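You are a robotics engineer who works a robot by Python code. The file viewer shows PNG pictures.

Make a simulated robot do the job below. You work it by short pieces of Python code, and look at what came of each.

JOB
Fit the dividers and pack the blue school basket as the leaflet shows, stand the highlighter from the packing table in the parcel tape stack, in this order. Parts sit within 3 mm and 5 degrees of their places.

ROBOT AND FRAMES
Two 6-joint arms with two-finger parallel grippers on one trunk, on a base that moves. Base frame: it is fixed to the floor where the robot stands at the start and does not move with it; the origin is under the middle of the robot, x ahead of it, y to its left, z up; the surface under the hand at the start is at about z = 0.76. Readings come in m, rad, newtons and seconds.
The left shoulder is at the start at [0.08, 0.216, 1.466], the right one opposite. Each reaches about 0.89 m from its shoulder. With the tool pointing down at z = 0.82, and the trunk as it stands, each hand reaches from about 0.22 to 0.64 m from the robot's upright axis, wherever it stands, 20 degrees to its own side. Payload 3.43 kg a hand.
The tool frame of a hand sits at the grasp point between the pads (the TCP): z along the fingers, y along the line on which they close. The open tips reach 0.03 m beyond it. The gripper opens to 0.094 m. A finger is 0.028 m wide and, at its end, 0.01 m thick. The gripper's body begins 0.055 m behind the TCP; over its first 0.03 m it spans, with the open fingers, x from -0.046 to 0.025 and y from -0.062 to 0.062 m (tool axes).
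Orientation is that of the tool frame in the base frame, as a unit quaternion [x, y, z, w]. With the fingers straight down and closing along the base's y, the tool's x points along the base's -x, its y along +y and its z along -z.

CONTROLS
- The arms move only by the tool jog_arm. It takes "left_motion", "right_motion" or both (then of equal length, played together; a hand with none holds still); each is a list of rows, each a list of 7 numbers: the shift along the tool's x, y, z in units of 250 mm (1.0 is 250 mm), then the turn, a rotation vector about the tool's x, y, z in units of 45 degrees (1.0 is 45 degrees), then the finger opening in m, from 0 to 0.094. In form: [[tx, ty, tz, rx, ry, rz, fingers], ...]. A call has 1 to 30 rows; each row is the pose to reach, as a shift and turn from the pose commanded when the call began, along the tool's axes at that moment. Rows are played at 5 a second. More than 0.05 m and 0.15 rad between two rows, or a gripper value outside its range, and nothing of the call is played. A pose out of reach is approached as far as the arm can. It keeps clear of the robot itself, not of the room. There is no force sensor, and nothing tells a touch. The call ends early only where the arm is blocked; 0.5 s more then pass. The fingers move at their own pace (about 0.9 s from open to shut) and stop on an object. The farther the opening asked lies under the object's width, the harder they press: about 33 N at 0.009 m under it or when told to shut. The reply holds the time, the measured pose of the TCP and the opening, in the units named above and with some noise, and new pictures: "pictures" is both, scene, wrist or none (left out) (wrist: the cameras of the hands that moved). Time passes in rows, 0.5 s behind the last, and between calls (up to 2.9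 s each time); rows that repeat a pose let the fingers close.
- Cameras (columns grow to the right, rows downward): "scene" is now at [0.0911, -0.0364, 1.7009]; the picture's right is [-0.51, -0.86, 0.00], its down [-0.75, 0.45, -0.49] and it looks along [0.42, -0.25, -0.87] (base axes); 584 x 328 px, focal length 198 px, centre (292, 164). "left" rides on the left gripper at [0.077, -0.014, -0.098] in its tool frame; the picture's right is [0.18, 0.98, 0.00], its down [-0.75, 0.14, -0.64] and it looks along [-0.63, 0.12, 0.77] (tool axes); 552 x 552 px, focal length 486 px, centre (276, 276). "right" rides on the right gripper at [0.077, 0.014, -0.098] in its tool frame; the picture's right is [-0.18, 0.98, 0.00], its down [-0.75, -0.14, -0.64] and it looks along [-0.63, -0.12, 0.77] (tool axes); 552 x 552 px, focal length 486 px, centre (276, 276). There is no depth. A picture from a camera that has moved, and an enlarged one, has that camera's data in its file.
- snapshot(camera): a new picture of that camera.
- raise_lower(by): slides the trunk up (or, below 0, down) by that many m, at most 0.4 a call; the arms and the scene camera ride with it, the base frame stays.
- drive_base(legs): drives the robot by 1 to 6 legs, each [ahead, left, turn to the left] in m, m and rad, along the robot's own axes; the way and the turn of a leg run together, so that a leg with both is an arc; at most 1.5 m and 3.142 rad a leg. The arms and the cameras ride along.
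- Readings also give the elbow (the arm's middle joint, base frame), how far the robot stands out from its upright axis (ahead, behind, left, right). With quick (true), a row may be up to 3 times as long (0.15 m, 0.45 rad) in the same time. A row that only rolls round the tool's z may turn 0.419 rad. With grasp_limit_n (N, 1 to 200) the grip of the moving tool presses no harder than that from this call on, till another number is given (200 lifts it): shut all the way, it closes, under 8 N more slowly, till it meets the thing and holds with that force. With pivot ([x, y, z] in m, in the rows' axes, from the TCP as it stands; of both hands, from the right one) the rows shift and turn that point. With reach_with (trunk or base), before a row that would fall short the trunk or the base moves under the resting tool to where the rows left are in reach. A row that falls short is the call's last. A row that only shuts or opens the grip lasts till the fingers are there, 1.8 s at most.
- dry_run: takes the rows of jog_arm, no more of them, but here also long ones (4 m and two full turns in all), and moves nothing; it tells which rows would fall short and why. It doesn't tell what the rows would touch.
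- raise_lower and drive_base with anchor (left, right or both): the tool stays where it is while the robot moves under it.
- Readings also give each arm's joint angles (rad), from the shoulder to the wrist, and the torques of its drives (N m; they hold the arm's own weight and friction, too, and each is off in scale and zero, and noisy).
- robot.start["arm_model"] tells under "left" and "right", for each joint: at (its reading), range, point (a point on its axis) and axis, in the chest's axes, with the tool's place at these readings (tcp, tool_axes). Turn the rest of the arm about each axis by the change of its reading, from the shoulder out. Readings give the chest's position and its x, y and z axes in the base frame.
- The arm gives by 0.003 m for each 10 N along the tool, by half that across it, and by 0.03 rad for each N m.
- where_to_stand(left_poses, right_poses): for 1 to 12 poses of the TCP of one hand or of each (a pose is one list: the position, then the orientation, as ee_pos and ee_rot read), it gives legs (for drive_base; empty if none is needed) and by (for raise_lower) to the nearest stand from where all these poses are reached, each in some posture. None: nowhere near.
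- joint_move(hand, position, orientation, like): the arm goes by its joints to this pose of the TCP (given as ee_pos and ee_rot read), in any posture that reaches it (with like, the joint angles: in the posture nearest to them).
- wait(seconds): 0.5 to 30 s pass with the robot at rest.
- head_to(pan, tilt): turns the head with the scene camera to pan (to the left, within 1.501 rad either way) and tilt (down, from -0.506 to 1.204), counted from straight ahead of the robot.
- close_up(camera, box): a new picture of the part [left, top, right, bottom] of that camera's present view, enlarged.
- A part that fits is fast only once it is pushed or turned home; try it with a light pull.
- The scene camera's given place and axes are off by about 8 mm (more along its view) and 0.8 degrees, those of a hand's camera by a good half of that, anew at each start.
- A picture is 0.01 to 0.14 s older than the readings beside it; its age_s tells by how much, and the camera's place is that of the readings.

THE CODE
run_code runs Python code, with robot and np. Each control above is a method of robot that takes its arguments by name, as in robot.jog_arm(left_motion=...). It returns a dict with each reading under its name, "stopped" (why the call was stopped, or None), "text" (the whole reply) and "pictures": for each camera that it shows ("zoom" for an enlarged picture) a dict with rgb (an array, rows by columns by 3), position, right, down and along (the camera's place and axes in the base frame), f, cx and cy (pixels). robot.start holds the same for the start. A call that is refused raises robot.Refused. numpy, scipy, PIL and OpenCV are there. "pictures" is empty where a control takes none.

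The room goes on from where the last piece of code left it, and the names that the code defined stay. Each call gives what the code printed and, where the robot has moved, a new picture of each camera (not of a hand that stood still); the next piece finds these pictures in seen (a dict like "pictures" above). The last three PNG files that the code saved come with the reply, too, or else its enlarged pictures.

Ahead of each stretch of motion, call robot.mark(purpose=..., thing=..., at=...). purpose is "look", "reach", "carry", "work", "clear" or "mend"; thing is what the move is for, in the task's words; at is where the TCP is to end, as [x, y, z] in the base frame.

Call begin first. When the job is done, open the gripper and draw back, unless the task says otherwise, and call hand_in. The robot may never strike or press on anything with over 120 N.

Request:
begin()

```text
The code runs in /workdir/runs/start0.
t: 0.0
left_ee_pos: [0.5307, -0.0283, 1.0408]
left_ee_rot: [0.0, 1.0, 0.0, 0.0]
left_width: 0.094
left_joint angles: [-0.496, 0.492, 0.0, 1.461, 0.0, -1.953, 0.494]
left_joint torques: [-0.61, 16.73, 0.4, 7.49, 0.0, -0.09, 0.12]
left_elbow: [0.2581, 0.1209, 1.1634]
right_ee_pos: [0.3167, -0.3345, 1.0006]
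right_ee_rot: [0.0, 1.0, 0.0, 0.001]
right_width: 0.0938
right_joint angles: [0.466, -0.208, 0.0, 2.218, 0.0, -2.007, -0.466]
right_joint torques: [0.17, 4.56, -0.16, 6.41, -0.03, -0.01, -0.02]
right_elbow: [0.0477, -0.1989, 1.1003]
trunk travel left (down, up): [-0.797, 0.043]
robot x, y, heading: [-0.0006, -0.0026, -0.0]
stands out: [0.583, 0.332, 0.31, 0.397]
chest position: [-0.0001, -0.0005, 1.4653]
chest axes: [[1.0, 0.0, -0.0002], [0.0, 1.0, 0.0001], [0.0002, -0.0001, 1.0]]
head pan, tilt: [-0.539, 1.063]
at 0 s; pictures: scene, right, left
```

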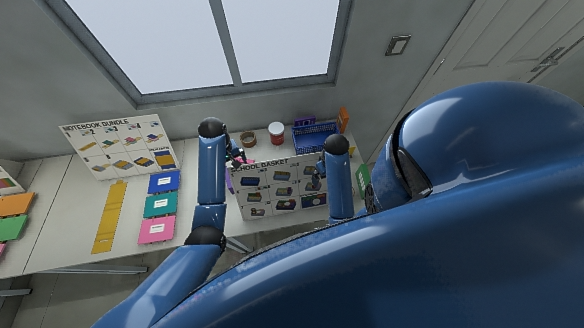

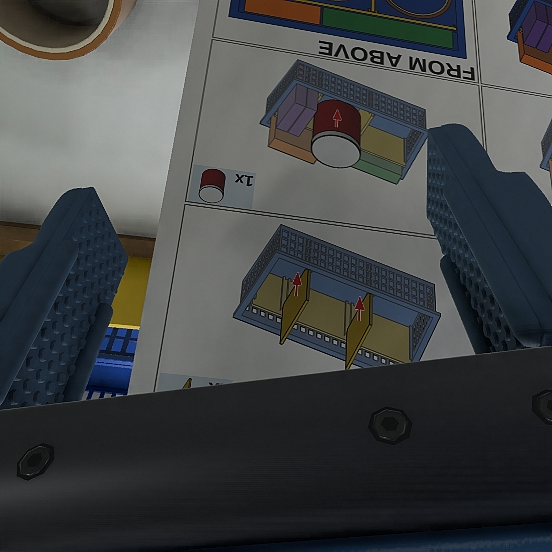

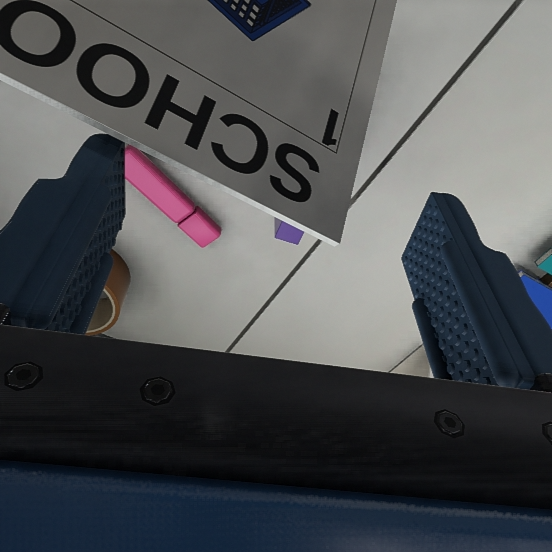

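```python
print(robot.start.keys())
print(robot.start['text'])
print(robot.start['arm_model'])
r=robot.close_up(camera='scene', box=[200,90,390,240])
print(r['text'])
for k,v in robot.start['pictures'].items(): print(k,{a:b for a,b in v.items() if a!='rgb'})
```

```text
dict_keys(['stopped', 'text', 't', 'left_ee_pos', 'left_ee_rot', 'left_width', 'left_joint angles', 'left_joint torques', 'left_elbow', 'right_ee_pos', 'right_ee_rot', 'right_width', 'right_joint angles', 'right_joint torques', 'right_elbow', 'trunk travel left (down, up)', 'robot x, y, heading', 'stands out', 'chest position', 'chest axes', 'head pan, tilt', 'pictures', 'arm_model'])
t: 0.0
left_ee_pos: [0.5307, -0.0283, 1.0408]
left_ee_rot: [0.0, 1.0, 0.0, 0.0]
left_width: 0.094
left_joint angles: [-0.496, 0.492, 0.0, 1.461, 0.0, -1.953, 0.494]
left_joint torques: [-0.61, 16.73, 0.4, 7.49, 0.0, -0.09, 0.12]
left_elbow: [0.2581, 0.1209, 1.1634]
right_ee_pos: [0.3167, -0.3345, 1.0006]
right_ee_rot: [0.0, 1.0, 0.0, 0.001]
right_width: 0.0938
right_joint angles: [0.466, -0.208, 0.0, 2.218, 0.0, -2.007, -0.466]
right_joint torques: [0.17, 4.56, -0.16, 6.41, -0.03, -0.01, -0.02]
right_elbow: [0.0477, -0.1989, 1.1003]
trunk travel left (down, up): [-0.797, 0.043]
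robot x, y, heading: [-0.0006, -0.0026, -0.0]
stands out: [0.583, 0.332, 0.31, 0.397]
chest position: [-0.0001, -0.0005, 1.4653]
chest axes: [[1.0, 0.0, -0.0002], [0.0, 1.0, 0.0001], [0.0002, -0.0001, 1.0]]
head pan, tilt: [-0.539, 1.063]
{'left': {'at': [-0.4948, 0.49236, 0.0, 1.46136, 0.0, -1.9539, 0.4948], 'range': [[-1.8675, 1.8675], [-1.15192, 2.16421], [0.0, 0.0], [0.03491, 2.56563], [-2.86234, 2.86234], [-2.00713, 2.00713], [-3.00197, 3.00197]], 'point': [[0.0797, 0.2157, 0.1021], [0.0797, 0.2157, 0.0002], [0.125, 0.1913, -0.0956], [0.2593, 0.1189, -0.3016], [0.3544, 0.0675, -0.298], [0.5307, -0.0276, -0.2172], [0.5307, -0.0276, -0.2872]], 'axis': [[-0.0002, 0.0001, 1.0], [-0.4749, -0.88, 0.0], [0.0, 0.0, 0.0], [-0.4749, -0.88, 0.0], [-0.8162, 0.4405, -0.3739], [-0.4749, -0.8801, -0.0001], [-0.0002, 0.0, 1.0]], 'slides': [False, False, False, False, False, False, False], 'tcp': [0.5307, -0.0276, -0.4222], 'tool_axes': [[-1.0, 0.0, -0.0002], [0.0, 1.0, 0.0], [0.0002, 0.0, -1.0]]}, 'right': {'at': [0.46618, -0.20839, 0.0, 2.21744, 0.00017, -2.00695, -0.466], 'range': [[-1.8675, 1.8675], [-1.15192, 2.16421], [0.0, 0.0], [0.03491, 2.56563], [-2.86234, 2.86234], [-2.00713, 2.00713], [-3.00197, 3.00197]], 'point': [[0.0797, -0.2155, 0.1021], [0.0797, -0.2155, 0.0002], [0.0597, -0.2054, -0.1061], [0.0452, -0.1981, -0.362], [0.1414, -0.2465, -0.3524], [0.316, -0.3344, -0.2607], [0.3162, -0.3345, -0.3307]], 'axis': [[0.0002, -0.0001, -1.0], [-0.4495, -0.8933, 0.0], [0.0, 0.0, 0.0], [-0.4495, -0.8933, 0.0], [0.8088, -0.407, 0.4246], [-0.4494, -0.8933, -0.0001], [0.0021, -0.001, -1.0]], 'slides': [False, False, False, False, False, False, False], 'tcp': [0.3165, -0.3346, -0.4657], 'tool_axes': [[-1.0, 0.0002, -0.0021], [0.0002, 1.0, -0.001], [0.0021, -0.001, -1.0]]}}
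2.19 times; it has an f, cx and cy of its own
scene {'position': array([ 0.0911, -0.0364,  1.7009]), 'right': array([-0.5129, -0.8584,  0.    ]), 'down': array([-0.7498,  0.448 , -0.4869]), 'along': array([ 0.418 , -0.2498, -0.8735]), 'f': 198.5, 'cx': 292.0, 'cy': 164.0, 'age_s': 0.098}
right {'position': array([ 0.2402, -0.3194,  1.0976]), 'right': array([1.835e-01, 9.830e-01, 2.000e-04]), 'down': array([ 0.7524, -0.1407,  0.6434]), 'along': array([ 0.6326, -0.1178, -0.7655]), 'f': 485.7, 'cx': 276.0, 'cy': 276.0, 'age_s': 0.105}
left {'position': array([ 0.4528, -0.0412,  1.1401]), 'right': array([-1.835e-01,  9.830e-01,  9.000e-04]), 'down': array([0.753, 0.14 , 0.643]), 'along': array([ 0.6319,  0.1186, -0.7659]), 'f': 485.7, 'cx': 276.0, 'cy': 276.0, 'age_s': 0.128}
at 0 s; pictures: 002_zoom.png
```

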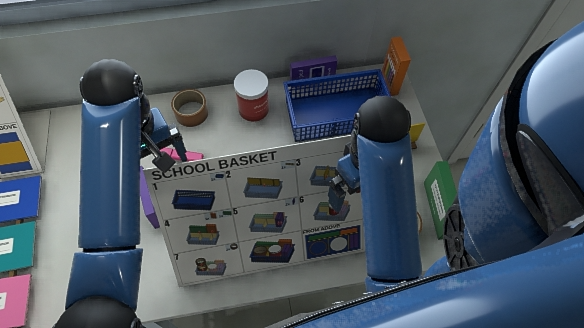

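```python
r=robot.close_up(camera='scene', box=[228,150,338,222])
r=robot.close_up(camera='scene', box=[230,155,290,190])
r=robot.close_up(camera='scene', box=[275,150,335,185])
print(r['text'], r['pictures']['zoom'].keys(), r['pictures']['zoom']['rgb'].shape)
```

```text
9.37 times; it has an f, cx and cy of its own dict_keys(['position', 'right', 'down', 'along', 'f', 'cx', 'cy', 'age_s', 'rgb']) (328, 584, 3)
at 0 s; pictures: 003_zoom.png, 004_zoom.png, 005_zoom.png
```

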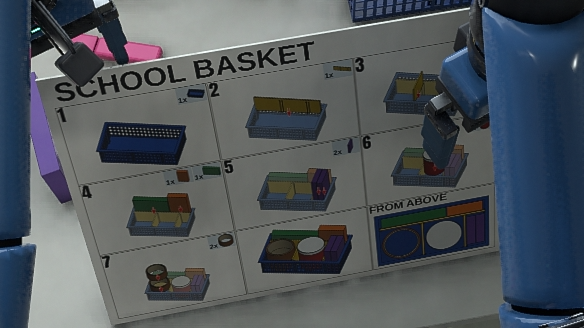

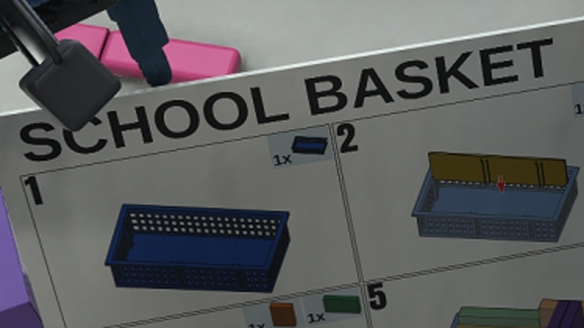

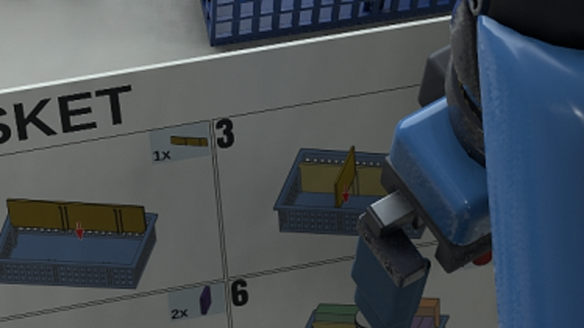

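```python
r=robot.close_up(camera='scene', box=[236,178,296,222])
r=robot.close_up(camera='scene', box=[270,175,330,212])
r=robot.close_up(camera='right', box=[180,0,480,300])
```

```text
at 0 s; pictures: 006_zoom.png, 007_zoom.png, 008_zoom.png
```

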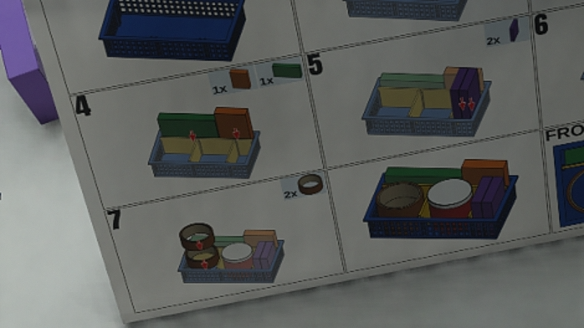

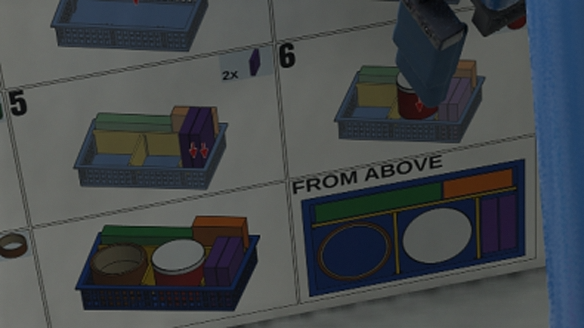

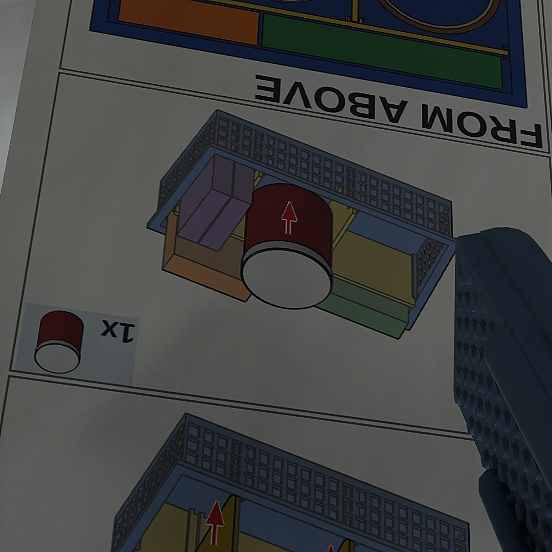

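```python
import numpy as np, cv2
from PIL import Image
from scipy.spatial.transform import Rotation as R
np.set_printoptions(precision=4, suppress=True)
def ray(p,u,v):
    d=np.array(p['along'])+(u-p['cx'])/p['f']*np.array(p['right'])+(v-p['cy'])/p['f']*np.array(p['down'])
    return np.array(p['position']), d/np.linalg.norm(d)
def hit(p,u,v,z):
    o,d=ray(p,u,v); return o+d*(z-o[2])/d[2]
def proj(p,X):
    X=np.asarray(X,float)-p['position']
    z=X@p['along']; return np.stack([p['cx']+p['f']*(X@p['right'])/z, p['cy']+p['f']*(X@p['down'])/z],-1)
def tri(obs):
    A=np.zeros((3,3));b=np.zeros(3)
    for p,u,v in obs:
        o,d=ray(p,u,v);M=np.eye(3)-np.outer(d,d);A+=M;b+=M@o
    X=np.linalg.solve(A,b)
    return X,[np.round(proj(p,X)-[u,v],1) for p,u,v in obs]
S0=robot.start['pictures']['scene']
for n,(u,v) in dict(tape=(249,141),jar=(277,141),bask=(315,142),orange=(343,130),green=(364,185),leafBL=(243,220),leafBR=(328,203),tabfrontL=(100,261),tabfrontR=(330,218),purple=(231,185)).items():
    print(n,hit(S0,u,v,0.76))
a=robot.close_up(camera='scene', box=[285,100,375,160])
b=robot.close_up(camera='scene', box=[320,140,400,220])
c=robot.close_up(camera='scene', box=[210,110,300,170])
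```

```text
tape [ 0.8004 -0.1697  0.76  ]
jar [ 0.7171 -0.3091  0.76  ]
bask [ 0.5982 -0.4944  0.76  ]
orange [ 0.5849 -0.6879  0.76  ]
green [ 0.2464 -0.559   0.76  ]
leafBL [0.4011 0.046  0.76  ]
leafBR [ 0.2636 -0.3446  0.76  ]
tabfrontL [0.5548 0.6404 0.76  ]
tabfrontR [ 0.1994 -0.3098  0.76  ]
purple [0.5959 0.026  0.76  ]
at 0 s; pictures: 009_zoom.png, 010_zoom.png, 011_zoom.png
```

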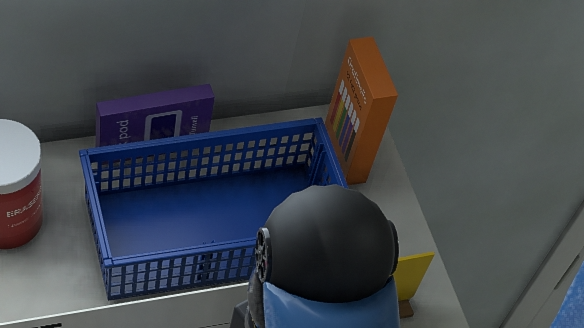

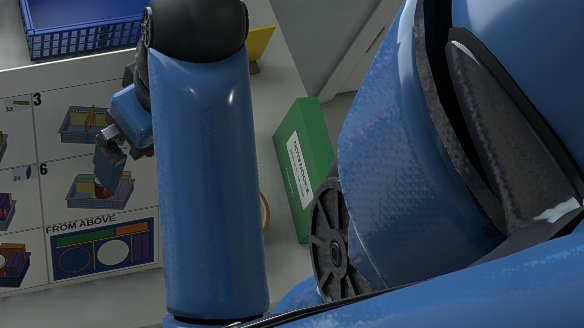

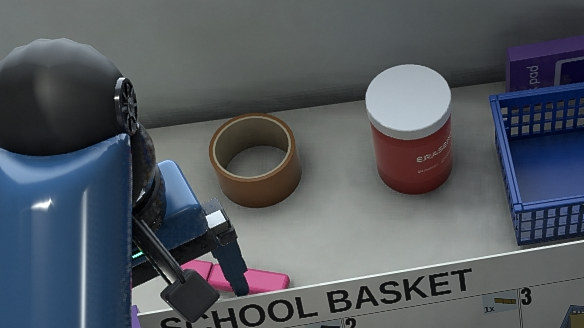

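```python
L0=robot.start['pictures']['left'];R0=robot.start['pictures']['right']
z=robot.close_up(camera='scene', box=[225,145,275,180])['pictures']['zoom']
print({a:b for a,b in z.items() if a!='rgb'})
print('tape2',hit(R0,62,-15,0.80), 'hl',hit(L0,205,232,0.775),hit(L0,135,165,0.775))
a=robot.close_up(camera='right', box=[0,150,276,426])
a=robot.close_up(camera='left', box=[60,100,360,400])
```

```text
{'position': array([ 0.0911, -0.0364,  1.7009]), 'right': array([-0.5129, -0.8584,  0.    ]), 'down': array([-0.7498,  0.448 , -0.4869]), 'along': array([ 0.418 , -0.2498, -0.8735]), 'f': 1860.7, 'cx': 685.6, 'cy': 178.1, 'age_s': 0.098}
tape2 [ 0.2663 -0.44    0.8   ] hl [ 0.7144 -0.0579  0.775 ] [ 0.658  -0.1207  0.775 ]
at 0 s; pictures: 012_zoom.png, 013_zoom.png, 014_zoom.png
```

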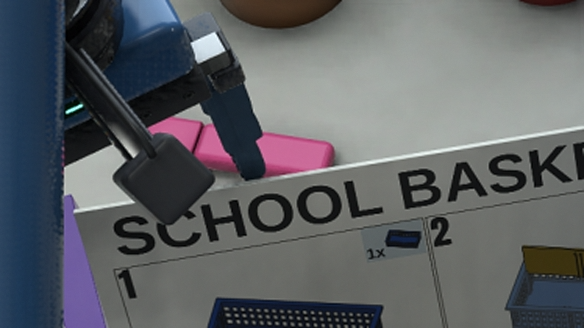

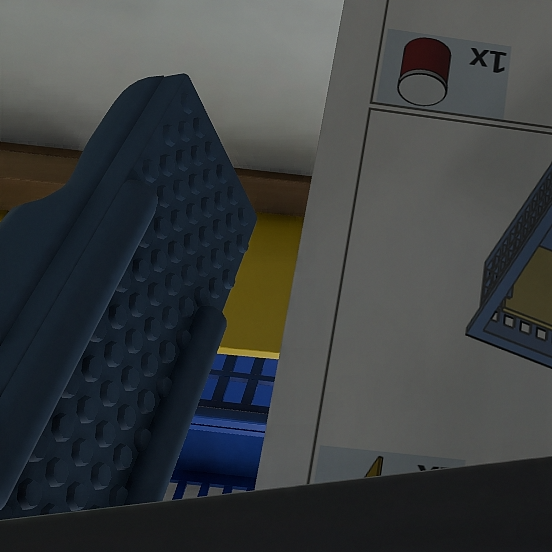

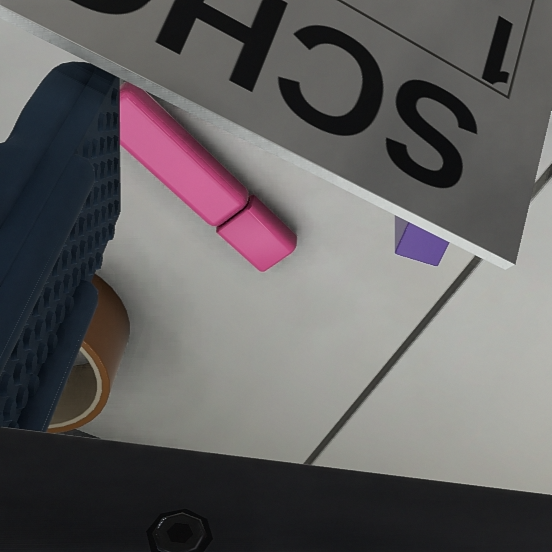

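```python
print(tri([(z,75,211),(L0,341,243)]))
print(tri([(z,118,272),(L0,337,153)]))
robot.mark(purpose='look',thing='packing table',at=[0.3167,-0.3345,1.0006])
r=robot.head_to(pan=-0.85,tilt=0.85)
S1=r['pictures']['scene'];print({a:b for a,b in S1.items() if a!='rgb'})
```

```text
(array([ 0.5338, -0.0058,  1.0209]), [array([-0.5, -1.8]), array([ 0.7, -2.5])])
(array([ 0.5216, -0.0076,  0.9835]), [array([-3.9, -2.2]), array([-2.3, -5.2])])
{'position': array([ 0.0866, -0.0641,  1.7175]), 'right': array([-0.7506, -0.6607,  0.0001]), 'down': array([-0.4963,  0.5638, -0.6602]), 'along': array([ 0.4361, -0.4956, -0.7511]), 'f': 198.5, 'cx': 292.0, 'cy': 164.0, 'age_s': 0.11}
at 1 s; pictures: scene
```

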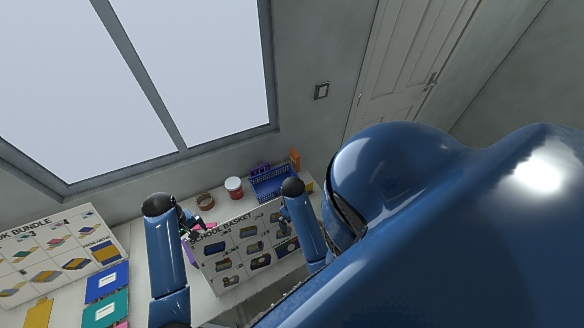

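```python
z1=robot.close_up(camera='scene', box=[170,170,330,300])['pictures']['zoom']
z2=robot.close_up(camera='scene', box=[240,140,340,220])['pictures']['zoom']
```

```text
at 1 s; pictures: 017_zoom.png, 018_zoom.png
```

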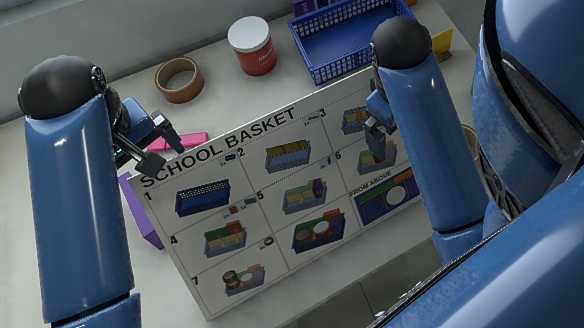

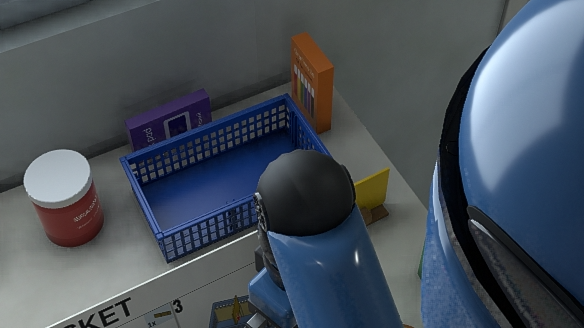

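```python
from scipy.optimize import least_squares
BL=hit(z1,209,321,0.76); B2=hit(z1,424,200,0.76)
print(BL,B2)
e=(B2-BL);e/=np.linalg.norm(e); print('edge dir',e,np.degrees(np.arctan2(e[1],e[0])))
o,d=ray(z1,126,177)
t=((BL-o)@e)/(d@e); print('TL by perpendicular',o+t*d)
o,d=ray(z,75,211);t=((BL-o)@e)/(d@e); print('TL by perpendicular',o+t*d)
o,d=ray(L0,341,243);t=((BL-o)@e)/(d@e); print('TL by perpendicular',o+t*d)
print(tri([(z,75,211),(L0,341,243),(z1,126,177)]))
# table front edge and back edge
print('front',hit(z1,278,328,.76),hit(z1,431,237,.76))
print('back',hit(z1,0,125,.76),hit(z1,290,14,.76))
print('right end',hit(z2,335,84,.76),hit(z2,424,205,.76))
print('basket bottom FL',hit(z2,167,261,.76),'jar',hit(z2,73,228,.76))
print('divider holder',hit(z2,388,213,.76),hit(z2,366,226,.76))
```

```text
[0.3964 0.0417 0.76  ] [ 0.2569 -0.3304  0.76  ]
edge dir [-0.3509 -0.9364  0.    ] -110.54057274461103
TL by perpendicular [ 0.5338 -0.0098  1.0301]
TL by perpendicular [ 0.5245 -0.0063  1.0337]
TL by perpendicular [ 0.5293 -0.0081  1.0287]
(array([ 0.5324, -0.0075,  1.026 ]), [array([ 1.2, -7. ]), array([-2. ,  3.1]), array([0.2, 3. ])])
front [ 0.3062 -0.0252  0.76  ] [ 0.2076 -0.2898  0.76  ]
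back [1.001  0.1273 0.76  ] [ 0.7768 -0.4527  0.76  ]
right end [ 0.6211 -0.7554  0.76  ] [ 0.3803 -0.6611  0.76  ]
basket bottom FL [ 0.5852 -0.3622  0.76  ] jar [ 0.7202 -0.3117  0.76  ]
divider holder [ 0.4102 -0.6171  0.76  ] [ 0.4201 -0.5802  0.76  ]
at 1 s; pictures: none, as the robot has not moved
```

```python
TH=np.radians(-20.54)
U=np.array([np.cos(TH),np.sin(TH),0]);V=np.array([-np.sin(TH),np.cos(TH),0]);Z=np.array([0,0,1.])
def W(u,v,z): return u*U+v*V+z*Z
def T(X): X=np.asarray(X); return np.array([X@U,X@V,X[2]])
def Rdown(yaw):  # tool pointing down; yaw 0 = closing along base y, camera on the near side
    return R.from_euler('z',yaw)*R.from_quat([0,1,0,0])
def pose(p,Rr): return [float(x) for x in list(p)+list(Rr.as_quat())]
for nm,kw in dict(
  bask=dict(right_poses=[pose(W(.76,-.27,.83),Rdown(TH))]),
  back=dict(right_poses=[pose(W(.87,-.27,.83),Rdown(TH))]),
  backL=dict(left_poses=[pose(W(.87,.2,.83),Rdown(TH))]),
  tape=dict(left_poses=[pose(W(.81,.12,.80),Rdown(TH))]),
  far=dict(left_poses=[pose(W(.95,.2,.80),Rdown(TH))]),
  far2=dict(left_poses=[pose(W(1.05,.2,.80),Rdown(TH))]),
  ).items():
    try:
        r=robot.where_to_stand(**kw); print(nm,r['text'])
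    except Exception as ex: print(nm,ex)
```

```text
bask legs: [[0.075, -0.15, 0.0]]
by: -0.2
back legs: [[0.075, -0.15, 0.0], [0.0, 0.0, 0.524]]
by: -0.2
backL legs: [[0.075, -0.075, 0.0], [0.0, 0.0, -1.047]]
by: -0.3
tape legs: [[0.075, -0.15, 0.0], [0.0, 0.0, -1.047]]
by: -0.2
far legs: None
by: None
far2 legs: None
by: None
at 1 s; pictures: scene
```

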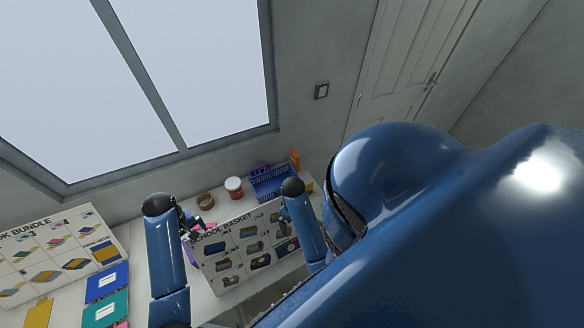

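```python
def stand(**kw):
    r=robot.where_to_stand(**kw)
    if r['legs'] is None: return None
    x,y,h=0,0,0
    for a,l,t in r['legs']:
        x+=a*np.cos(h)-l*np.sin(h);y+=a*np.sin(h)+l*np.cos(h);h+=t
    return T([x,y,0])[:2],round(np.degrees(h-TH)),r['by'],r['legs']
for u in (.8,.84,.87,.9,.93):
  for v in (-.6,-.45,-.27,0,.2):
    print(u,v,'R',stand(right_poses=[pose(W(u,v,.83),Rdown(TH))]),'L',stand(left_poses=[pose(W(u,v,.83),Rdown(TH))]))
```

```text
0.8 -0.6 R (array([ 0.0789, -0.2107]), 36, -0.3, [[0.0, -0.225, 0.0], [0.0, 0.0, 0.262]]) L (array([ 0.5265, -0.7638]), 21, 0.0, [[0.225, -0.9, 0.0]])
0.8 -0.45 R (array([ 0.1229, -0.1141]), 36, -0.2, [[0.075, -0.15, 0.0], [0.0, 0.0, 0.262]]) L (array([ 0.5265, -0.7638]), 21, 0.0, [[0.225, -0.9, 0.0]])
0.8 -0.27 R (array([ 0.1229, -0.1141]), 36, -0.2, [[0.075, -0.15, 0.0], [0.0, 0.0, 0.262]]) L (array([ 0.1229, -0.1141]), -69, -0.2, [[0.075, -0.15, 0.0], [0.0, 0.0, -1.571]])
0.8 0 R (array([ 0.0965, -0.0439]), 51, -0.2, [[0.075, -0.075, 0.0], [0.0, 0.0, 0.524]]) L (array([ 0.1229, -0.1141]), -39, -0.2, [[0.075, -0.15, 0.0], [0.0, 0.0, -1.047]])
0.8 0.2 R (array([0.0702, 0.0263]), 81, -0.2, [[0.075, 0.0, 0.0], [0.0, 0.0, 1.047]]) L (array([ 0.0965, -0.0439]), -39, -0.2, [[0.075, -0.075, 0.0], [0.0, 0.0, -1.047]])
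0.84 -0.6 R (array([ 0.5265, -0.7638]), 36, 0.0, [[0.225, -0.9, 0.0], [0.0, 0.0, 0.262]]) L (array([ 0.5265, -0.7638]), 21, 0.0, [[0.225, -0.9, 0.0]])
0.84 -0.45 R (array([ 0.1229, -0.1141]), 21, -0.3, [[0.075, -0.15, 0.0]]) L (array([ 0.5265, -0.7638]), 21, 0.0, [[0.225, -0.9, 0.0]])
0.84 -0.27 R (array([ 0.1229, -0.1141]), 51, -0.2, [[0.075, -0.15, 0.0], [0.0, 0.0, 0.524]]) L (array([ 0.5265, -0.7638]), 21, -0.1, [[0.225, -0.9, 0.0]])
0.84 0 R (array([ 0.1229, -0.1141]), 81, -0.2, [[0.075, -0.15, 0.0], [0.0, 0.0, 1.047]]) L (array([ 0.1229, -0.1141]), -39, -0.2, [[0.075, -0.15, 0.0], [0.0, 0.0, -1.047]])
0.84 0.2 R (array([0.0702, 0.0263]), 51, -0.3, [[0.075, 0.0, 0.0], [0.0, 0.0, 0.524]]) L (array([ 0.0965, -0.0439]), -39, -0.2, [[0.075, -0.075, 0.0], [0.0, 0.0, -1.047]])
0.87 -0.6 R (array([ 0.5265, -0.7638]), 36, 0.0, [[0.225, -0.9, 0.0], [0.0, 0.0, 0.262]]) L (array([ 0.4562, -0.7902]), 21, -0.1, [[0.15, -0.9, 0.0]])
0.87 -0.45 R (array([ 0.1229, -0.1141]), 36, -0.3, [[0.075, -0.15, 0.0], [0.0, 0.0, 0.262]]) L (array([ 0.4562, -0.7902]), 21, -0.1, [[0.15, -0.9, 0.0]])
0.87 -0.27 R (array([ 0.1229, -0.1141]), 51, -0.2, [[0.075, -0.15, 0.0], [0.0, 0.0, 0.524]]) L (array([ 0.5265, -0.7638]), 21, -0.1, [[0.225, -0.9, 0.0]])
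0.87 0 R (array([0.0702, 0.0263]), 51, -0.3, [[0.075, 0.0, 0.0], [0.0, 0.0, 0.524]]) L (array([ 0.1229, -0.1141]), -39, -0.2, [[0.075, -0.15, 0.0], [0.0, 0.0, -1.047]])
0.87 0.2 R (array([ 0.0965, -0.0439]), 81, -0.3, [[0.075, -0.075, 0.0], [0.0, 0.0, 1.047]]) L (array([ 0.0965, -0.0439]), -39, -0.3, [[0.075, -0.075, 0.0], [0.0, 0.0, -1.047]])
0.9 -0.6 R (array([ 0.4562, -0.7902]), 36, -0.1, [[0.15, -0.9, 0.0], [0.0, 0.0, 0.262]]) L (array([ 0.5265, -0.7638]), 21, -0.1, [[0.225, -0.9, 0.0]])
0.9 -0.45 R (array([ 0.1229, -0.1141]), 36, -0.3, [[0.075, -0.15, 0.0], [0.0, 0.0, 0.262]]) L (array([ 0.5265, -0.7638]), 21, -0.1, [[0.225, -0.9, 0.0]])
0.9 -0.27 R (array([ 0.1229, -0.1141]), 36, -0.3, [[0.075, -0.15, 0.0], [0.0, 0.0, 0.262]]) L (array([ 0.5265, -0.7638]), 21, -0.2, [[0.225, -0.9, 0.0]])
0.9 0 R (array([ 0.0965, -0.0439]), 51, -0.3, [[0.075, -0.075, 0.0], [0.0, 0.0, 0.524]]) L (array([ 0.0965, -0.0439]), -39, -0.3, [[0.075, -0.075, 0.0], [0.0, 0.0, -1.047]])
0.9 0.2 R (array([ 0.0965, -0.0439]), 81, -0.3, [[0.075, -0.075, 0.0], [0.0, 0.0, 1.047]]) L (array([ 0.0965, -0.0439]), -39, -0.3, [[0.075, -0.075, 0.0], [0.0, 0.0, -1.047]])
0.93 -0.6 R (array([ 0.5265, -0.7638]), 36, -0.1, [[0.225, -0.9, 0.0], [0.0, 0.0, 0.262]]) L (array([ 0.5265, -0.7638]), 21, -0.1, [[0.225, -0.9, 0.0]])
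0.93 -0.45 R (array([ 0.5265, -0.7638]), 81, 0.0, [[0.225, -0.9, 0.0], [0.0, 0.0, 1.047]]) L (array([ 0.5265, -0.7638]), 21, -0.1, [[0.225, -0.9, 0.0]])
0.93 -0.27 R (array([ 0.1229, -0.1141]), 51, -0.3, [[0.075, -0.15, 0.0], [0.0, 0.0, 0.524]]) L (array([ 0.5265, -0.7638]), 21, -0.2, [[0.225, -0.9, 0.0]])
0.93 0 R (array([ 0.1229, -0.1141]), 81, -0.3, [[0.075, -0.15, 0.0], [0.0, 0.0, 1.047]]) L (array([ 0.1229, -0.1141]), -39, -0.3, [[0.075, -0.15, 0.0], [0.0, 0.0, -1.047]])
0.93 0.2 R None L None
at 1 s; pictures: scene
```

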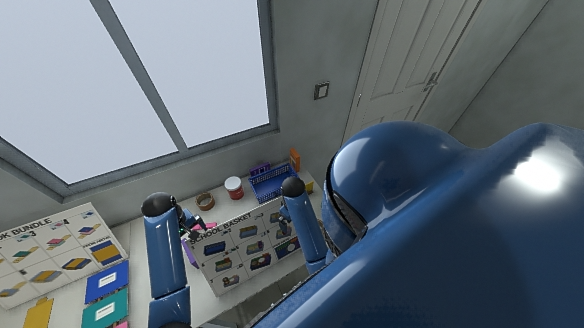

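```python
AM=robot.start['arm_model']
def fk(side,q):
    m=AM[side];Rc=np.eye(3);tc=np.zeros(3);pts=[]
    for i in range(7):
        p=np.array(m['point'][i]);a=np.array(m['axis'][i],float)
        pts.append(Rc@p+tc)
        if np.linalg.norm(a)<.5: continue
        Ri=R.from_rotvec(a/np.linalg.norm(a)*(q[i]-m['at'][i])).as_matrix()
        tc=Rc@(p-Ri@p)+tc;Rc=Rc@Ri
    return Rc@np.array(m['tcp'])+tc, Rc@np.array(m['tool_axes']).T, np.array(pts)
IDX=[0,1,3,4,5,6]
def ik(side,p,Rr,chest,q0=None):
    # chest=(x,y,z,heading)
    Rz=R.from_euler('z',chest[3]);pl=Rz.inv().apply(np.asarray(p)-np.array(chest[:3]));Rl=(Rz.inv()*Rr).as_matrix()
    m=AM[side];lo=np.array([m['range'][i][0] for i in IDX]);hi=np.array([m['range'][i][1] for i in IDX])
    def full(x): q=np.zeros(7);q[IDX]=x;return q
    def f(x):
        a,b,_=fk(side,full(x));return np.r_[a-pl,0.3*R.from_matrix(b@Rl.T).as_rotvec()]
    x0=np.clip(np.array(m['at'] if q0 is None else q0)[IDX],lo+1e-3,hi-1e-3)
    s=least_squares(f,x0,bounds=(lo,hi),xtol=1e-8,ftol=1e-8)
    q=full(s.x);pts=Rz.apply(fk(side,q)[2])+np.array(chest[:3])
    return q,np.linalg.norm(s.fun),pts
# leaflet as points
LEAF=np.array([W(0.357+0.143*s,v,0.76+0.272*s) for s in np.linspace(0,1,15) for v in np.linspace(-.235,.18,42)])
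def segd(P,a,b):
    d=b-a;t=np.clip((P-a)@d/(d@d),0,1);return np.linalg.norm(P-a-t[:,None]*d,axis=1).min()
def clear(pts):
    return min(segd(LEAF,pts[1],pts[3]),segd(LEAF,pts[3],pts[5]),segd(LEAF,pts[5],pts[6]))
for phi,dz in ((0,-.15),(0,-.2),(20.5,-.05),(20.5,-.1),(20.5,-.15),(36,-.05),(36,0)):
    c=list(W(.123,-.114,1.4653+dz))+[TH+np.radians(phi)]
    out=[]
    for nm,(u,v,zz) in dict(ldiv=(.6,-.29,.83),slot=(.8,-.27,.83),sd=(.73,-.24,.83),tapeB=(.73,-.19,.80),orange=(.8,-.44,.87),purp=(.87,-.27,.85),jar=(.78,-.04,.84)).items():
        q,er,pts=ik('right',W(u,v,zz),Rdown(TH+np.pi/2),c)
        out.append(f"{nm}: e{er*1000:.0f} el{q[3]:.2f} c{clear(pts)*1000:.0f}")
    print(phi,dz,out)
print(q)
```

```text
0 -0.15 ['ldiv: e0 el1.77 c66', 'slot: e0 el0.72 c83', 'sd: e0 el1.20 c44', 'tapeB: e0 el1.04 c17', 'orange: e0 el0.82 c160', 'purp: e30 el0.22 c166', 'jar: e14 el0.22 c129']
0 -0.2 ['ldiv: e15 el1.88 c67', 'slot: e0 el0.91 c65', 'sd: e0 el1.32 c47', 'tapeB: e0 el1.19 c22', 'orange: e0 el0.97 c148', 'purp: e15 el0.22 c147', 'jar: e0 el0.35 c92']
20.5 -0.05 ['ldiv: e0 el1.72 c55', 'slot: e0 el0.85 c99', 'sd: e0 el1.24 c46', 'tapeB: e0 el1.08 c35', 'orange: e0 el0.89 c158', 'purp: e12 el0.22 c214', 'jar: e0 el0.54 c133']
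20.5 -0.1 ['ldiv: e0 el1.87 c55', 'slot: e0 el1.08 c56', 'sd: e0 el1.41 c29', 'tapeB: e0 el1.28 c8', 'orange: e0 el1.09 c127', 'purp: e0 el0.58 c138', 'jar: e0 el0.86 c66']
20.5 -0.15 ['ldiv: e0 el2.00 c55', 'slot: e0 el1.24 c46', 'sd: e0 el1.55 c31', 'tapeB: e0 el1.44 c10', 'orange: e0 el1.23 c116', 'purp: e0 el0.84 c83', 'jar: e0 el1.05 c14']
36 -0.05 ['ldiv: e0 el1.81 c39', 'slot: e0 el1.11 c62', 'sd: e0 el1.42 c25', 'tapeB: e0 el1.30 c19', 'orange: e0 el1.05 c120', 'purp: e0 el0.71 c139', 'jar: e0 el1.03 c72']
36 0 ['ldiv: e0 el1.64 c45', 'slot: e0 el0.85 c117', 'sd: e0 el1.23 c62', 'tapeB: e0 el1.07 c60', 'orange: e0 el0.81 c171', 'purp: e7 el0.22 c239', 'jar: e0 el0.76 c130']
[ 0.2201  0.5242  0.      0.7594  0.0001 -1.2838 -1.1626]
at 1 s; pictures: none, as the robot has not moved
```

```python
for (u,v) in ((0,-.25),(-.02,-.45),(-.03,-.6),(-.02,-.75),(.1,-.85),(.25,-.85),(.4,-.85),(.5,-.85),(-.2,-.6),(-.1,-.95),(.2,-1.05)):
    d=W(u,v,0);n=d/np.linalg.norm(d)
    p=d+n*0.86+Z*1.15
    print((u,v),stand(right_poses=[pose(p,Rdown(np.arctan2(n[1],n[0])))]))
```

```text
(0, -0.25) None
(-0.02, -0.45) None
(-0.03, -0.6) None
(-0.02, -0.75) None
(0.1, -0.85) None
(0.25, -0.85) None
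(0.4, -0.85) (array([ 0.4123, -0.8867]), 21, 0.0, [[0.075, -0.975, 0.0]])
(0.5, -0.85) (array([ 0.3684, -0.9832]), 21, 0.0, [[0.0, -1.05, 0.0]])
(-0.2, -0.6) None
(-0.1, -0.95) None
(0.2, -1.05) (array([ 0.3245, -1.0798]), 6, 0.0, [[-0.075, -1.125, 0.0], [0.0, 0.0, -0.262]])
at 1 s; pictures: scene
```

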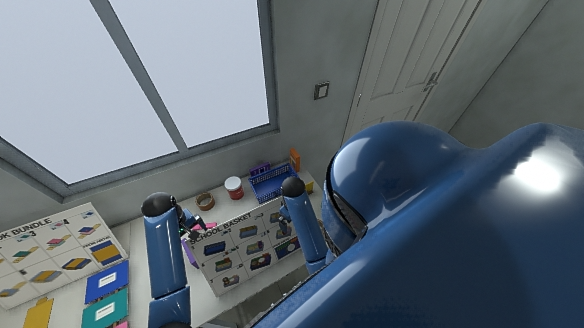

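```python
for (x,y) in ((.4,-.8),(.3,-1.0),(.2,-1.0),(.1,-1.0),(0,-1.0),(-.2,-1.0),(-.4,-1.0),(.2,-1.2),(0,-1.2),(-.2,-1.2),(0,-1.4),(-.2,-1.4),(-.6,-.6),(-.9,0),(-.8,.5)):
    print((x,y),T([x,y,0])[:2],stand(right_poses=[pose([x,y,1.0],Rdown(0))]))
```

```text
(0.4, -0.8) [ 0.6553 -0.6088] (array([ 0.0789, -0.2107]), 21, 0.0, [[0.0, -0.225, 0.0]])
(0.3, -1.0) [ 0.6318 -0.8312] (array([-0.0002, -0.6408]), 21, 0.0, [[-0.225, -0.6, 0.0]])
(0.2, -1.0) [ 0.5381 -0.8663] (array([-0.0528, -0.5003]), 21, 0.0, [[-0.225, -0.45, 0.0]])
(0.1, -1.0) [ 0.4445 -0.9013] (array([-0.0791, -0.4301]), 21, 0.0, [[-0.225, -0.375, 0.0]])
(0, -1.0) [ 0.3509 -0.9364] (array([-0.0352, -0.3336]), 21, 0.0, [[-0.15, -0.3, 0.0]])
(-0.2, -1.0) [ 0.1636 -1.0066] (array([-0.1054, -0.3599]), 21, 0.0, [[-0.225, -0.3, 0.0]])
(-0.4, -1.0) [-0.0237 -1.0768] (array([-0.2196, -0.4827]), 21, 0.0, [[-0.375, -0.375, 0.0]])
(0.2, -1.2) [ 0.6083 -1.0535] (array([ 0.0261, -0.711 ]), 21, 0.0, [[-0.225, -0.675, 0.0]])
(0, -1.2) [ 0.421  -1.1237] (array([-0.0265, -0.5706]), 21, 0.0, [[-0.225, -0.525, 0.0]])
(-0.2, -1.2) [ 0.2337 -1.1939] (array([-0.0265, -0.5706]), 21, 0.0, [[-0.225, -0.525, 0.0]])
(0, -1.4) [ 0.4912 -1.311 ] (array([ 0.1227, -0.7549]), 21, 0.0, [[-0.15, -0.75, 0.0]])
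(-0.2, -1.4) [ 0.3039 -1.3812] (array([ 0.1227, -0.7549]), 21, 0.0, [[-0.15, -0.75, 0.0]])
(-0.6, -0.6) [-0.3513 -0.7724] (array([-0.2809, -0.1053]), -9, 0.0, [[-0.3, 0.0, 0.0], [0.0, 0.0, -0.524]])
(-0.9, 0) [-0.8428 -0.3158] (array([-0.3862,  0.1757]), -39, 0.0, [[-0.3, 0.3, 0.0], [0.0, 0.0, -1.047]])
(-0.8, 0.5) [-0.9246  0.1875] (array([-0.2984,  0.3688]), -69, 0.0, [[-0.15, 0.45, 0.0], [0.0, 0.0, -1.571]])
at 1 s; pictures: scene
```

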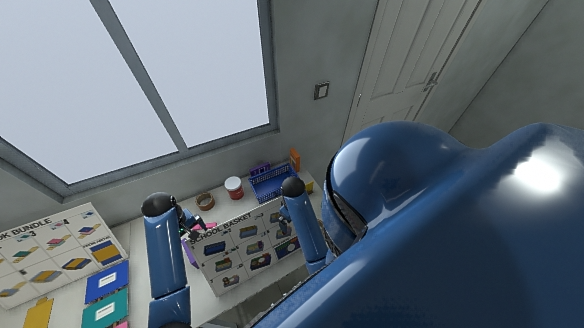

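```python
from scipy.spatial.transform import Slerp
st=dict(robot.start)
CMD={}
def meas(side): return np.array(st[side+'_ee_pos']),R.from_quat(st[side+'_ee_rot'])
def sync(sides=('left','right')):
    for s in sides: CMD[s]=meas(s)
sync(); GR={'left':.094,'right':.094}
def upd(r,show=True):
    st.update({k:v for k,v in r.items() if k!='pictures'})
    if show:
        print('t',r.get('t'),'stopped',r['stopped'],'base',r.get('robot x, y, heading'),'chest z',r['chest position'][2])
    return r
def traj(side,wps,win=2.0,n=None):
    # wps: (p,R,grip,step[,angular step]) ; None keeps the value
    P=[CMD[side][0]];Q=[CMD[side][1]];G=[GR[side]];ts=[0]
    for w in wps:
        p=P[-1] if w[0] is None else np.asarray(w[0],float);q=Q[-1] if w[1] is None else w[1];g=G[-1] if w[2] is None else w[2]
        sa=w[4] if len(w)>4 else .13
        d=max(np.linalg.norm(p-P[-1])/w[3],(q*Q[-1].inv()).magnitude()/sa,.5)
        P.append(p);Q.append(q);G.append(g);ts.append(ts[-1]+d)
    ts=np.array(ts);P=np.array(P);sl=Slerp(ts,R.concatenate(Q));tot=ts[-1]+win
    N=int(np.ceil(tot-1e-6)) if n is None else n
    out=[]
    for k in range(1,N+1):
        t=np.clip(k*tot/N-np.linspace(0,win,9),0,ts[-1])
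        out.append((np.array([np.interp(t,ts,P[:,i]).mean() for i in range(3)]),sl(t).mean(),float(np.interp(t,ts,G).mean())))
    out[-1]=(P[-1],Q[-1],G[-1])
    return out
def rows(side,tr):
    p0,R0_=CMD[side]
    return [[float(x) for x in np.r_[R0_.inv().apply(p-p0)/.25,(R0_.inv()*q).as_rotvec()/(np.pi/4),np.clip(g,0,.094)]] for p,q,g in tr]
def report(side):
    p,q=meas(side)
    print(side,'T',T(p),'err mm',np.round((T(p)-T(CMD[side][0]))*1000,1),'rot err deg',np.round(np.degrees(T((q*CMD[side][1].inv()).as_rotvec())),2),'w',st[side+'_width'],'q',st[side+'_joint angles'])
def play(trs,pictures='both',dry=False,**kw):
    N=len(next(iter(trs.values())))
    if dry:
        k=int(np.ceil(N/30))
        r=robot.dry_run(**{s+'_motion':rows(s,(tr[::-1][::k])[::-1]) for s,tr in trs.items()});print(N,'rows;',r['text']);return r
    for i in range(0,N,30):
        part={s:tr[i:i+30] for s,tr in trs.items()}
        a={s+'_motion':rows(s,tr) for s,tr in part.items()}
        if i+30>=N and pictures: a['pictures']=pictures
        r=upd(robot.jog_arm(**a,**kw))
        for s,tr in part.items(): CMD[s]=(tr[-1][0],tr[-1][1]);GR[s]=tr[-1][2]
        if r['stopped']:
            print(r['text'])
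            for s in trs: report(s)
            sync(trs.keys());return r
    for s in trs: report(s)
    return r
def go(side,wps,win=2.0,**kw): return play({side:traj(side,wps,win)},**kw)
def go2(lw,rw,**kw):
    n=max(len(traj('left',lw)),len(traj('right',rw)))
    return play({'left':traj('left',lw,n=n),'right':traj('right',rw,n=n)},**kw)
def Rt(yaw,pitch=0,roll=0):
    # yaw from base x; pitch>0 leans the fingers toward where the camera looks
    return R.from_euler('z',yaw)*R.from_euler('y',-pitch)*R.from_euler('x',roll)*R.from_quat([0,1,0,0])
lw=[([.535,-.028,1.115],Rt(0,.22),None,.025),([.47,.08,1.125],Rt(0,.4),None,.04),([.36,.22,1.06],Rt(0,.35),None,.04)]
rw=[([.31,-.30,1.02],Rt(0,.12),None,.025),([.33,-.22,1.06],Rt(0,.35),None,.04)]
go2(lw,rw,dry=True)
for s,w in (('left',lw),('right',rw)):
    for p,q,g in traj(s,w): 
        tips=[p+q.apply([sx*.014,sy*.055,.03]) for sx in(-1,1) for sy in (-1,1)]
        print(s,T(p),round(min(np.linalg.norm(LEAF-t,axis=1).min() for t in tips),3))
```

```text
13 rows; every row is in reach
left [0.5073 0.1599 1.0476] 0.021
left [0.5082 0.1603 1.0653] 0.017
left [0.5095 0.1609 1.09  ] 0.033
left [0.5019 0.1681 1.1088] 0.047
left [0.4802 0.1858 1.118 ] 0.054
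left [0.4493 0.2103 1.1212] 0.066
left [0.4182 0.2338 1.1212] 0.078
left [0.3868 0.2551 1.1138] 0.098
left [0.355  0.2745 1.1006] 0.124
left [0.3232 0.2939 1.087 ] 0.152
left [0.2915 0.3131 1.0735] 0.18
left [0.2687 0.327  1.0638] 0.201
left [0.2599 0.3323 1.06  ] 0.209
right [ 0.4108 -0.1971  1.0039] 0.026
right [ 0.4032 -0.1831  1.0126] 0.033
right [ 0.3952 -0.1576  1.0267] 0.045
right [ 0.3902 -0.1249  1.0431] 0.056
right [ 0.3873 -0.0999  1.0553] 0.064
right [ 0.3862 -0.0902  1.06  ] 0.067
at 1 s; pictures: scene
```

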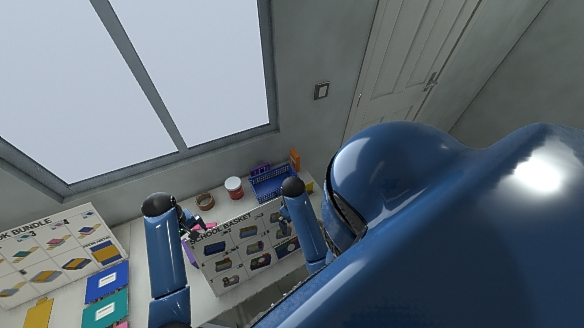

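```python
lw=[([.545,-.030,1.12],Rt(0,.2),None,.025),([.47,.08,1.13],Rt(0,.4),None,.04),([.36,.22,1.06],Rt(0,.35),None,.04)]
robot.mark(purpose='clear',thing='leaflet',at=[.36,.22,1.06])
r=go2(lw,rw)
P1=r['pictures'];print(r['text'])
```

```text
t 2.6 stopped None base [-0.0006, -0.0026, -0.0] chest z 1.4653
left T [0.5086 0.1717 1.1129] err mm [ 248.7 -160.7   52.9] rot err deg [-3.06  7.52 -0.04] w 0.094 q [-0.513, 0.468, 0.0, 1.73, -0.11, -2.009, 0.456]
right T [ 0.4019 -0.1796  1.0156] err mm [ 15.7 -89.4 -44.4] rot err deg [-5.49 14.34 -0.02] w 0.0938 q [0.41, -0.279, 0.0, 2.321, 0.037, -1.967, -0.394]
t: 2.6
left_ee_pos: [0.5365, -0.0177, 1.1129]
left_ee_rot: [0.0, 0.995, -0.002, 0.104]
left_width: 0.094
left_joint angles: [-0.513, 0.468, 0.0, 1.73, -0.11, -2.009, 0.456]
left_joint torques: [-0.76, 16.18, 0.45, 6.89, -0.08, 0.2, 0.15]
left_elbow: [0.2483, 0.1199, 1.1611]
left hand out of reach, approached as far as the arm can: row 5 (row 5: joint 5 at its end (1 is at the shoulder); short by 0.014 m and 0.017 rad)
right_ee_pos: [0.3133, -0.3092, 1.0156]
right_ee_rot: [0.0, 0.999, -0.001, 0.041]
right_width: 0.0938
right_joint angles: [0.41, -0.279, 0.0, 2.321, 0.037, -1.967, -0.394]
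right_joint torques: [0.66, 3.89, -0.16, 6.14, 0.09, 0.02, -0.07]
right_elbow: [0.0185, -0.193, 1.1046]
left joints allow a turn about the tool's z of: [3.316, -2.443]
right joints allow a turn about the tool's z of: [3.316, -2.618]
trunk travel left (down, up): [-0.797, 0.043]
robot x, y, heading: [-0.0006, -0.0026, -0.0]
stands out: [0.569, 0.332, 0.311, 0.371]
chest position: [-0.0018, 0.0002, 1.4653]
chest axes: [[1.0, 0.0, 0.0004], [0.0, 1.0, -0.0004], [-0.0004, 0.0004, 1.0]]
head pan, tilt: [-0.848, 0.85]
at 3 s; pictures: scene, right, left
```

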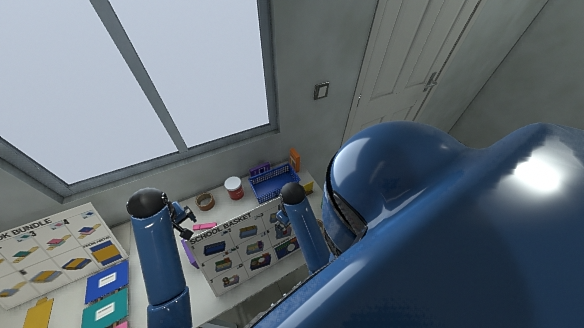

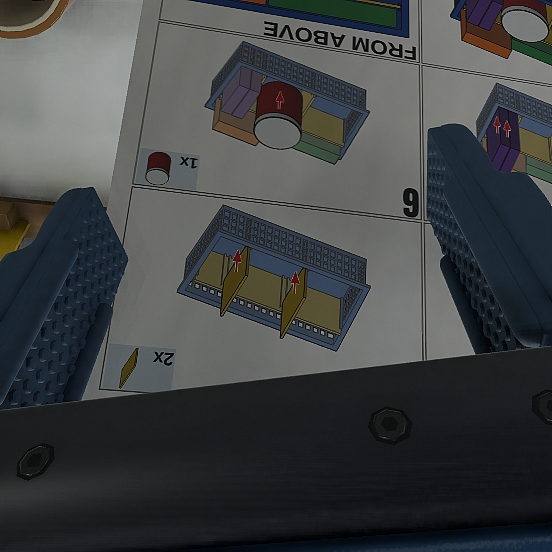

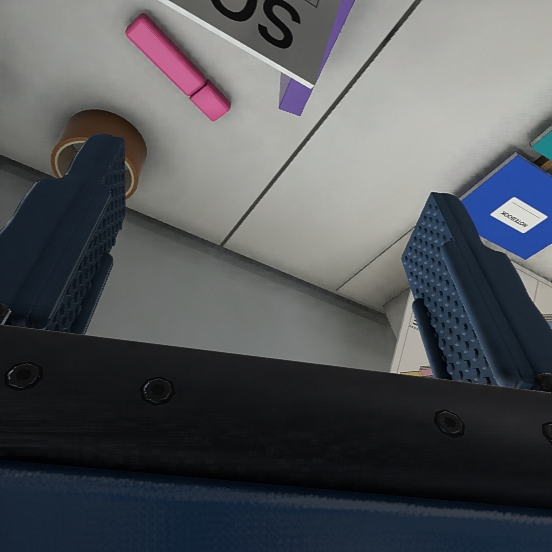

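```python
sync()
def chest():
    c=st['chest position'];a=st['chest axes'][0];return [c[0],c[1],c[2],np.arctan2(a[1],a[0])]
def check(side,tr,c=None,verbose=True,every=1):
    c=chest() if c is None else c
    q=np.array(st[side+'_joint angles']);m=AM[side];rg=np.array(m['range']);mm=9;cl=9;er=0;Q=[]
    for p,Rr,g in tr[::every]+[tr[-1]]:
        q,e,pts=ik(side,p,Rr,c,q);Q.append(q)
        mg=np.minimum(q-rg[:,0],rg[:,1]-q)[IDX].min();mm=min(mm,mg);cl=min(cl,clear(pts));er=max(er,e)
    Q=np.array(Q)
    if verbose: print(side,'rows',len(tr),'ik err %.1f mm, joint margin %.2f, arm axis-leaflet %.3f'%(er*1000,mm,cl),'qmin',Q.min(0).round(2),'qmax',Q.max(0).round(2))
    return er,mm,cl
def play(trs,pictures='both',dry=False,**kw):
    N=len(next(iter(trs.values())))
    k=int(np.ceil(N/30))
    d=robot.dry_run(**{s+'_motion':rows(s,(tr[::-1][::k])[::-1]) for s,tr in trs.items()})
    if dry or 'every row is in reach' not in d['text']:
        print(N,'rows; DRY:',d['text'])
        for s,tr in trs.items(): check(s,tr)
        if dry: return d
        raise RuntimeError('not in reach')
    for i in range(0,N,30):
        part={s:tr[i:i+30] for s,tr in trs.items()}
        a={s+'_motion':rows(s,tr) for s,tr in part.items()}
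        if i+30>=N and pictures: a['pictures']=pictures
        r=upd(robot.jog_arm(**a,**kw))
        for s,tr in part.items(): CMD[s]=(tr[-1][0],tr[-1][1]);GR[s]=tr[-1][2]
        if r['stopped'] or 'out of reach' in r['text'] or 'short by' in r['text']:
            print(r['text'])
            for s in trs: report(s)
            sync(trs.keys());raise RuntimeError('stopped')
    for s in trs: report(s)
    return r
lw=[([.48,.07,1.125],Rt(0,.55),None,.035),([.36,.22,1.06],Rt(0,.45),None,.04)]
rw=[([.33,-.22,1.06],Rt(0,.45),None,.04)]
go2(lw,rw,dry=True)
```

```text
11 rows; DRY: every row is in reach
left rows 11 ik err 0.0 mm, joint margin 0.01, arm axis-leaflet 0.215 qmin [-0.51 -0.38  0.    1.77 -0.22 -2.   -0.02] qmax [ 0.02  0.44  0.    2.48  0.01 -1.65  0.45]
right rows 11 ik err 0.0 mm, joint margin 0.02, arm axis-leaflet 0.162 qmin [ 0.03 -0.48  0.    2.33  0.01 -1.97 -0.38] qmax [ 0.4  -0.28  0.    2.54  0.07 -1.61 -0.03]
at 3 s; pictures: scene
```

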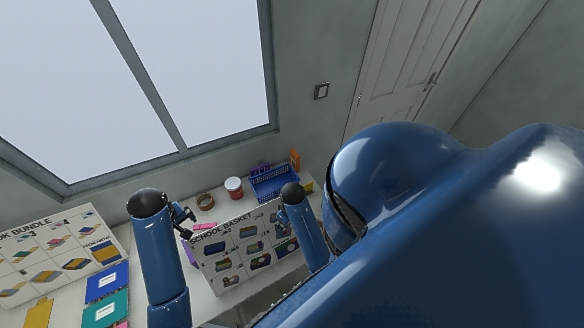

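```python
ZL1=robot.close_up(camera='left', box=[40,0,380,260])['pictures']['zoom']
ZR1=robot.close_up(camera='right', box=[160,185,390,370])['pictures']['zoom']
Image.fromarray(ZL1['rgb']).save('zl1.png');Image.fromarray(ZR1['rgb']).save('zr1.png')
lw=[([.49,.06,1.125],Rt(0,.55),None,.035,.14),([.38,.22,1.06],Rt(0,.42),None,.04)]
rw=[([.355,-.22,1.055],Rt(0,.40),None,.04)]
robot.mark(purpose='clear',thing='leaflet',at=[.38,.22,1.06])
r=go2(lw,rw)
P2=r['pictures']
```

```text
t 5.0 stopped None base [-0.0006, -0.0026, -0.0] chest z 1.4652
left T [0.278  0.3387 1.0611] err mm [-0.6 -0.7  1.1] rot err deg [-0.11 -0.11  0.09] w 0.094 q [0.021, -0.298, 0.0, 2.438, 0.012, -1.717, -0.016]
right T [ 0.4096 -0.0837  1.053 ] err mm [-0.  -2.2 -2. ] rot err deg [ 0.25  0.17 -0.29] w 0.0938 q [0.035, -0.375, 0.0, 2.471, 0.016, -1.698, -0.024]
at 5 s; pictures: scene, right, left, zl1.png, zr1.png
```

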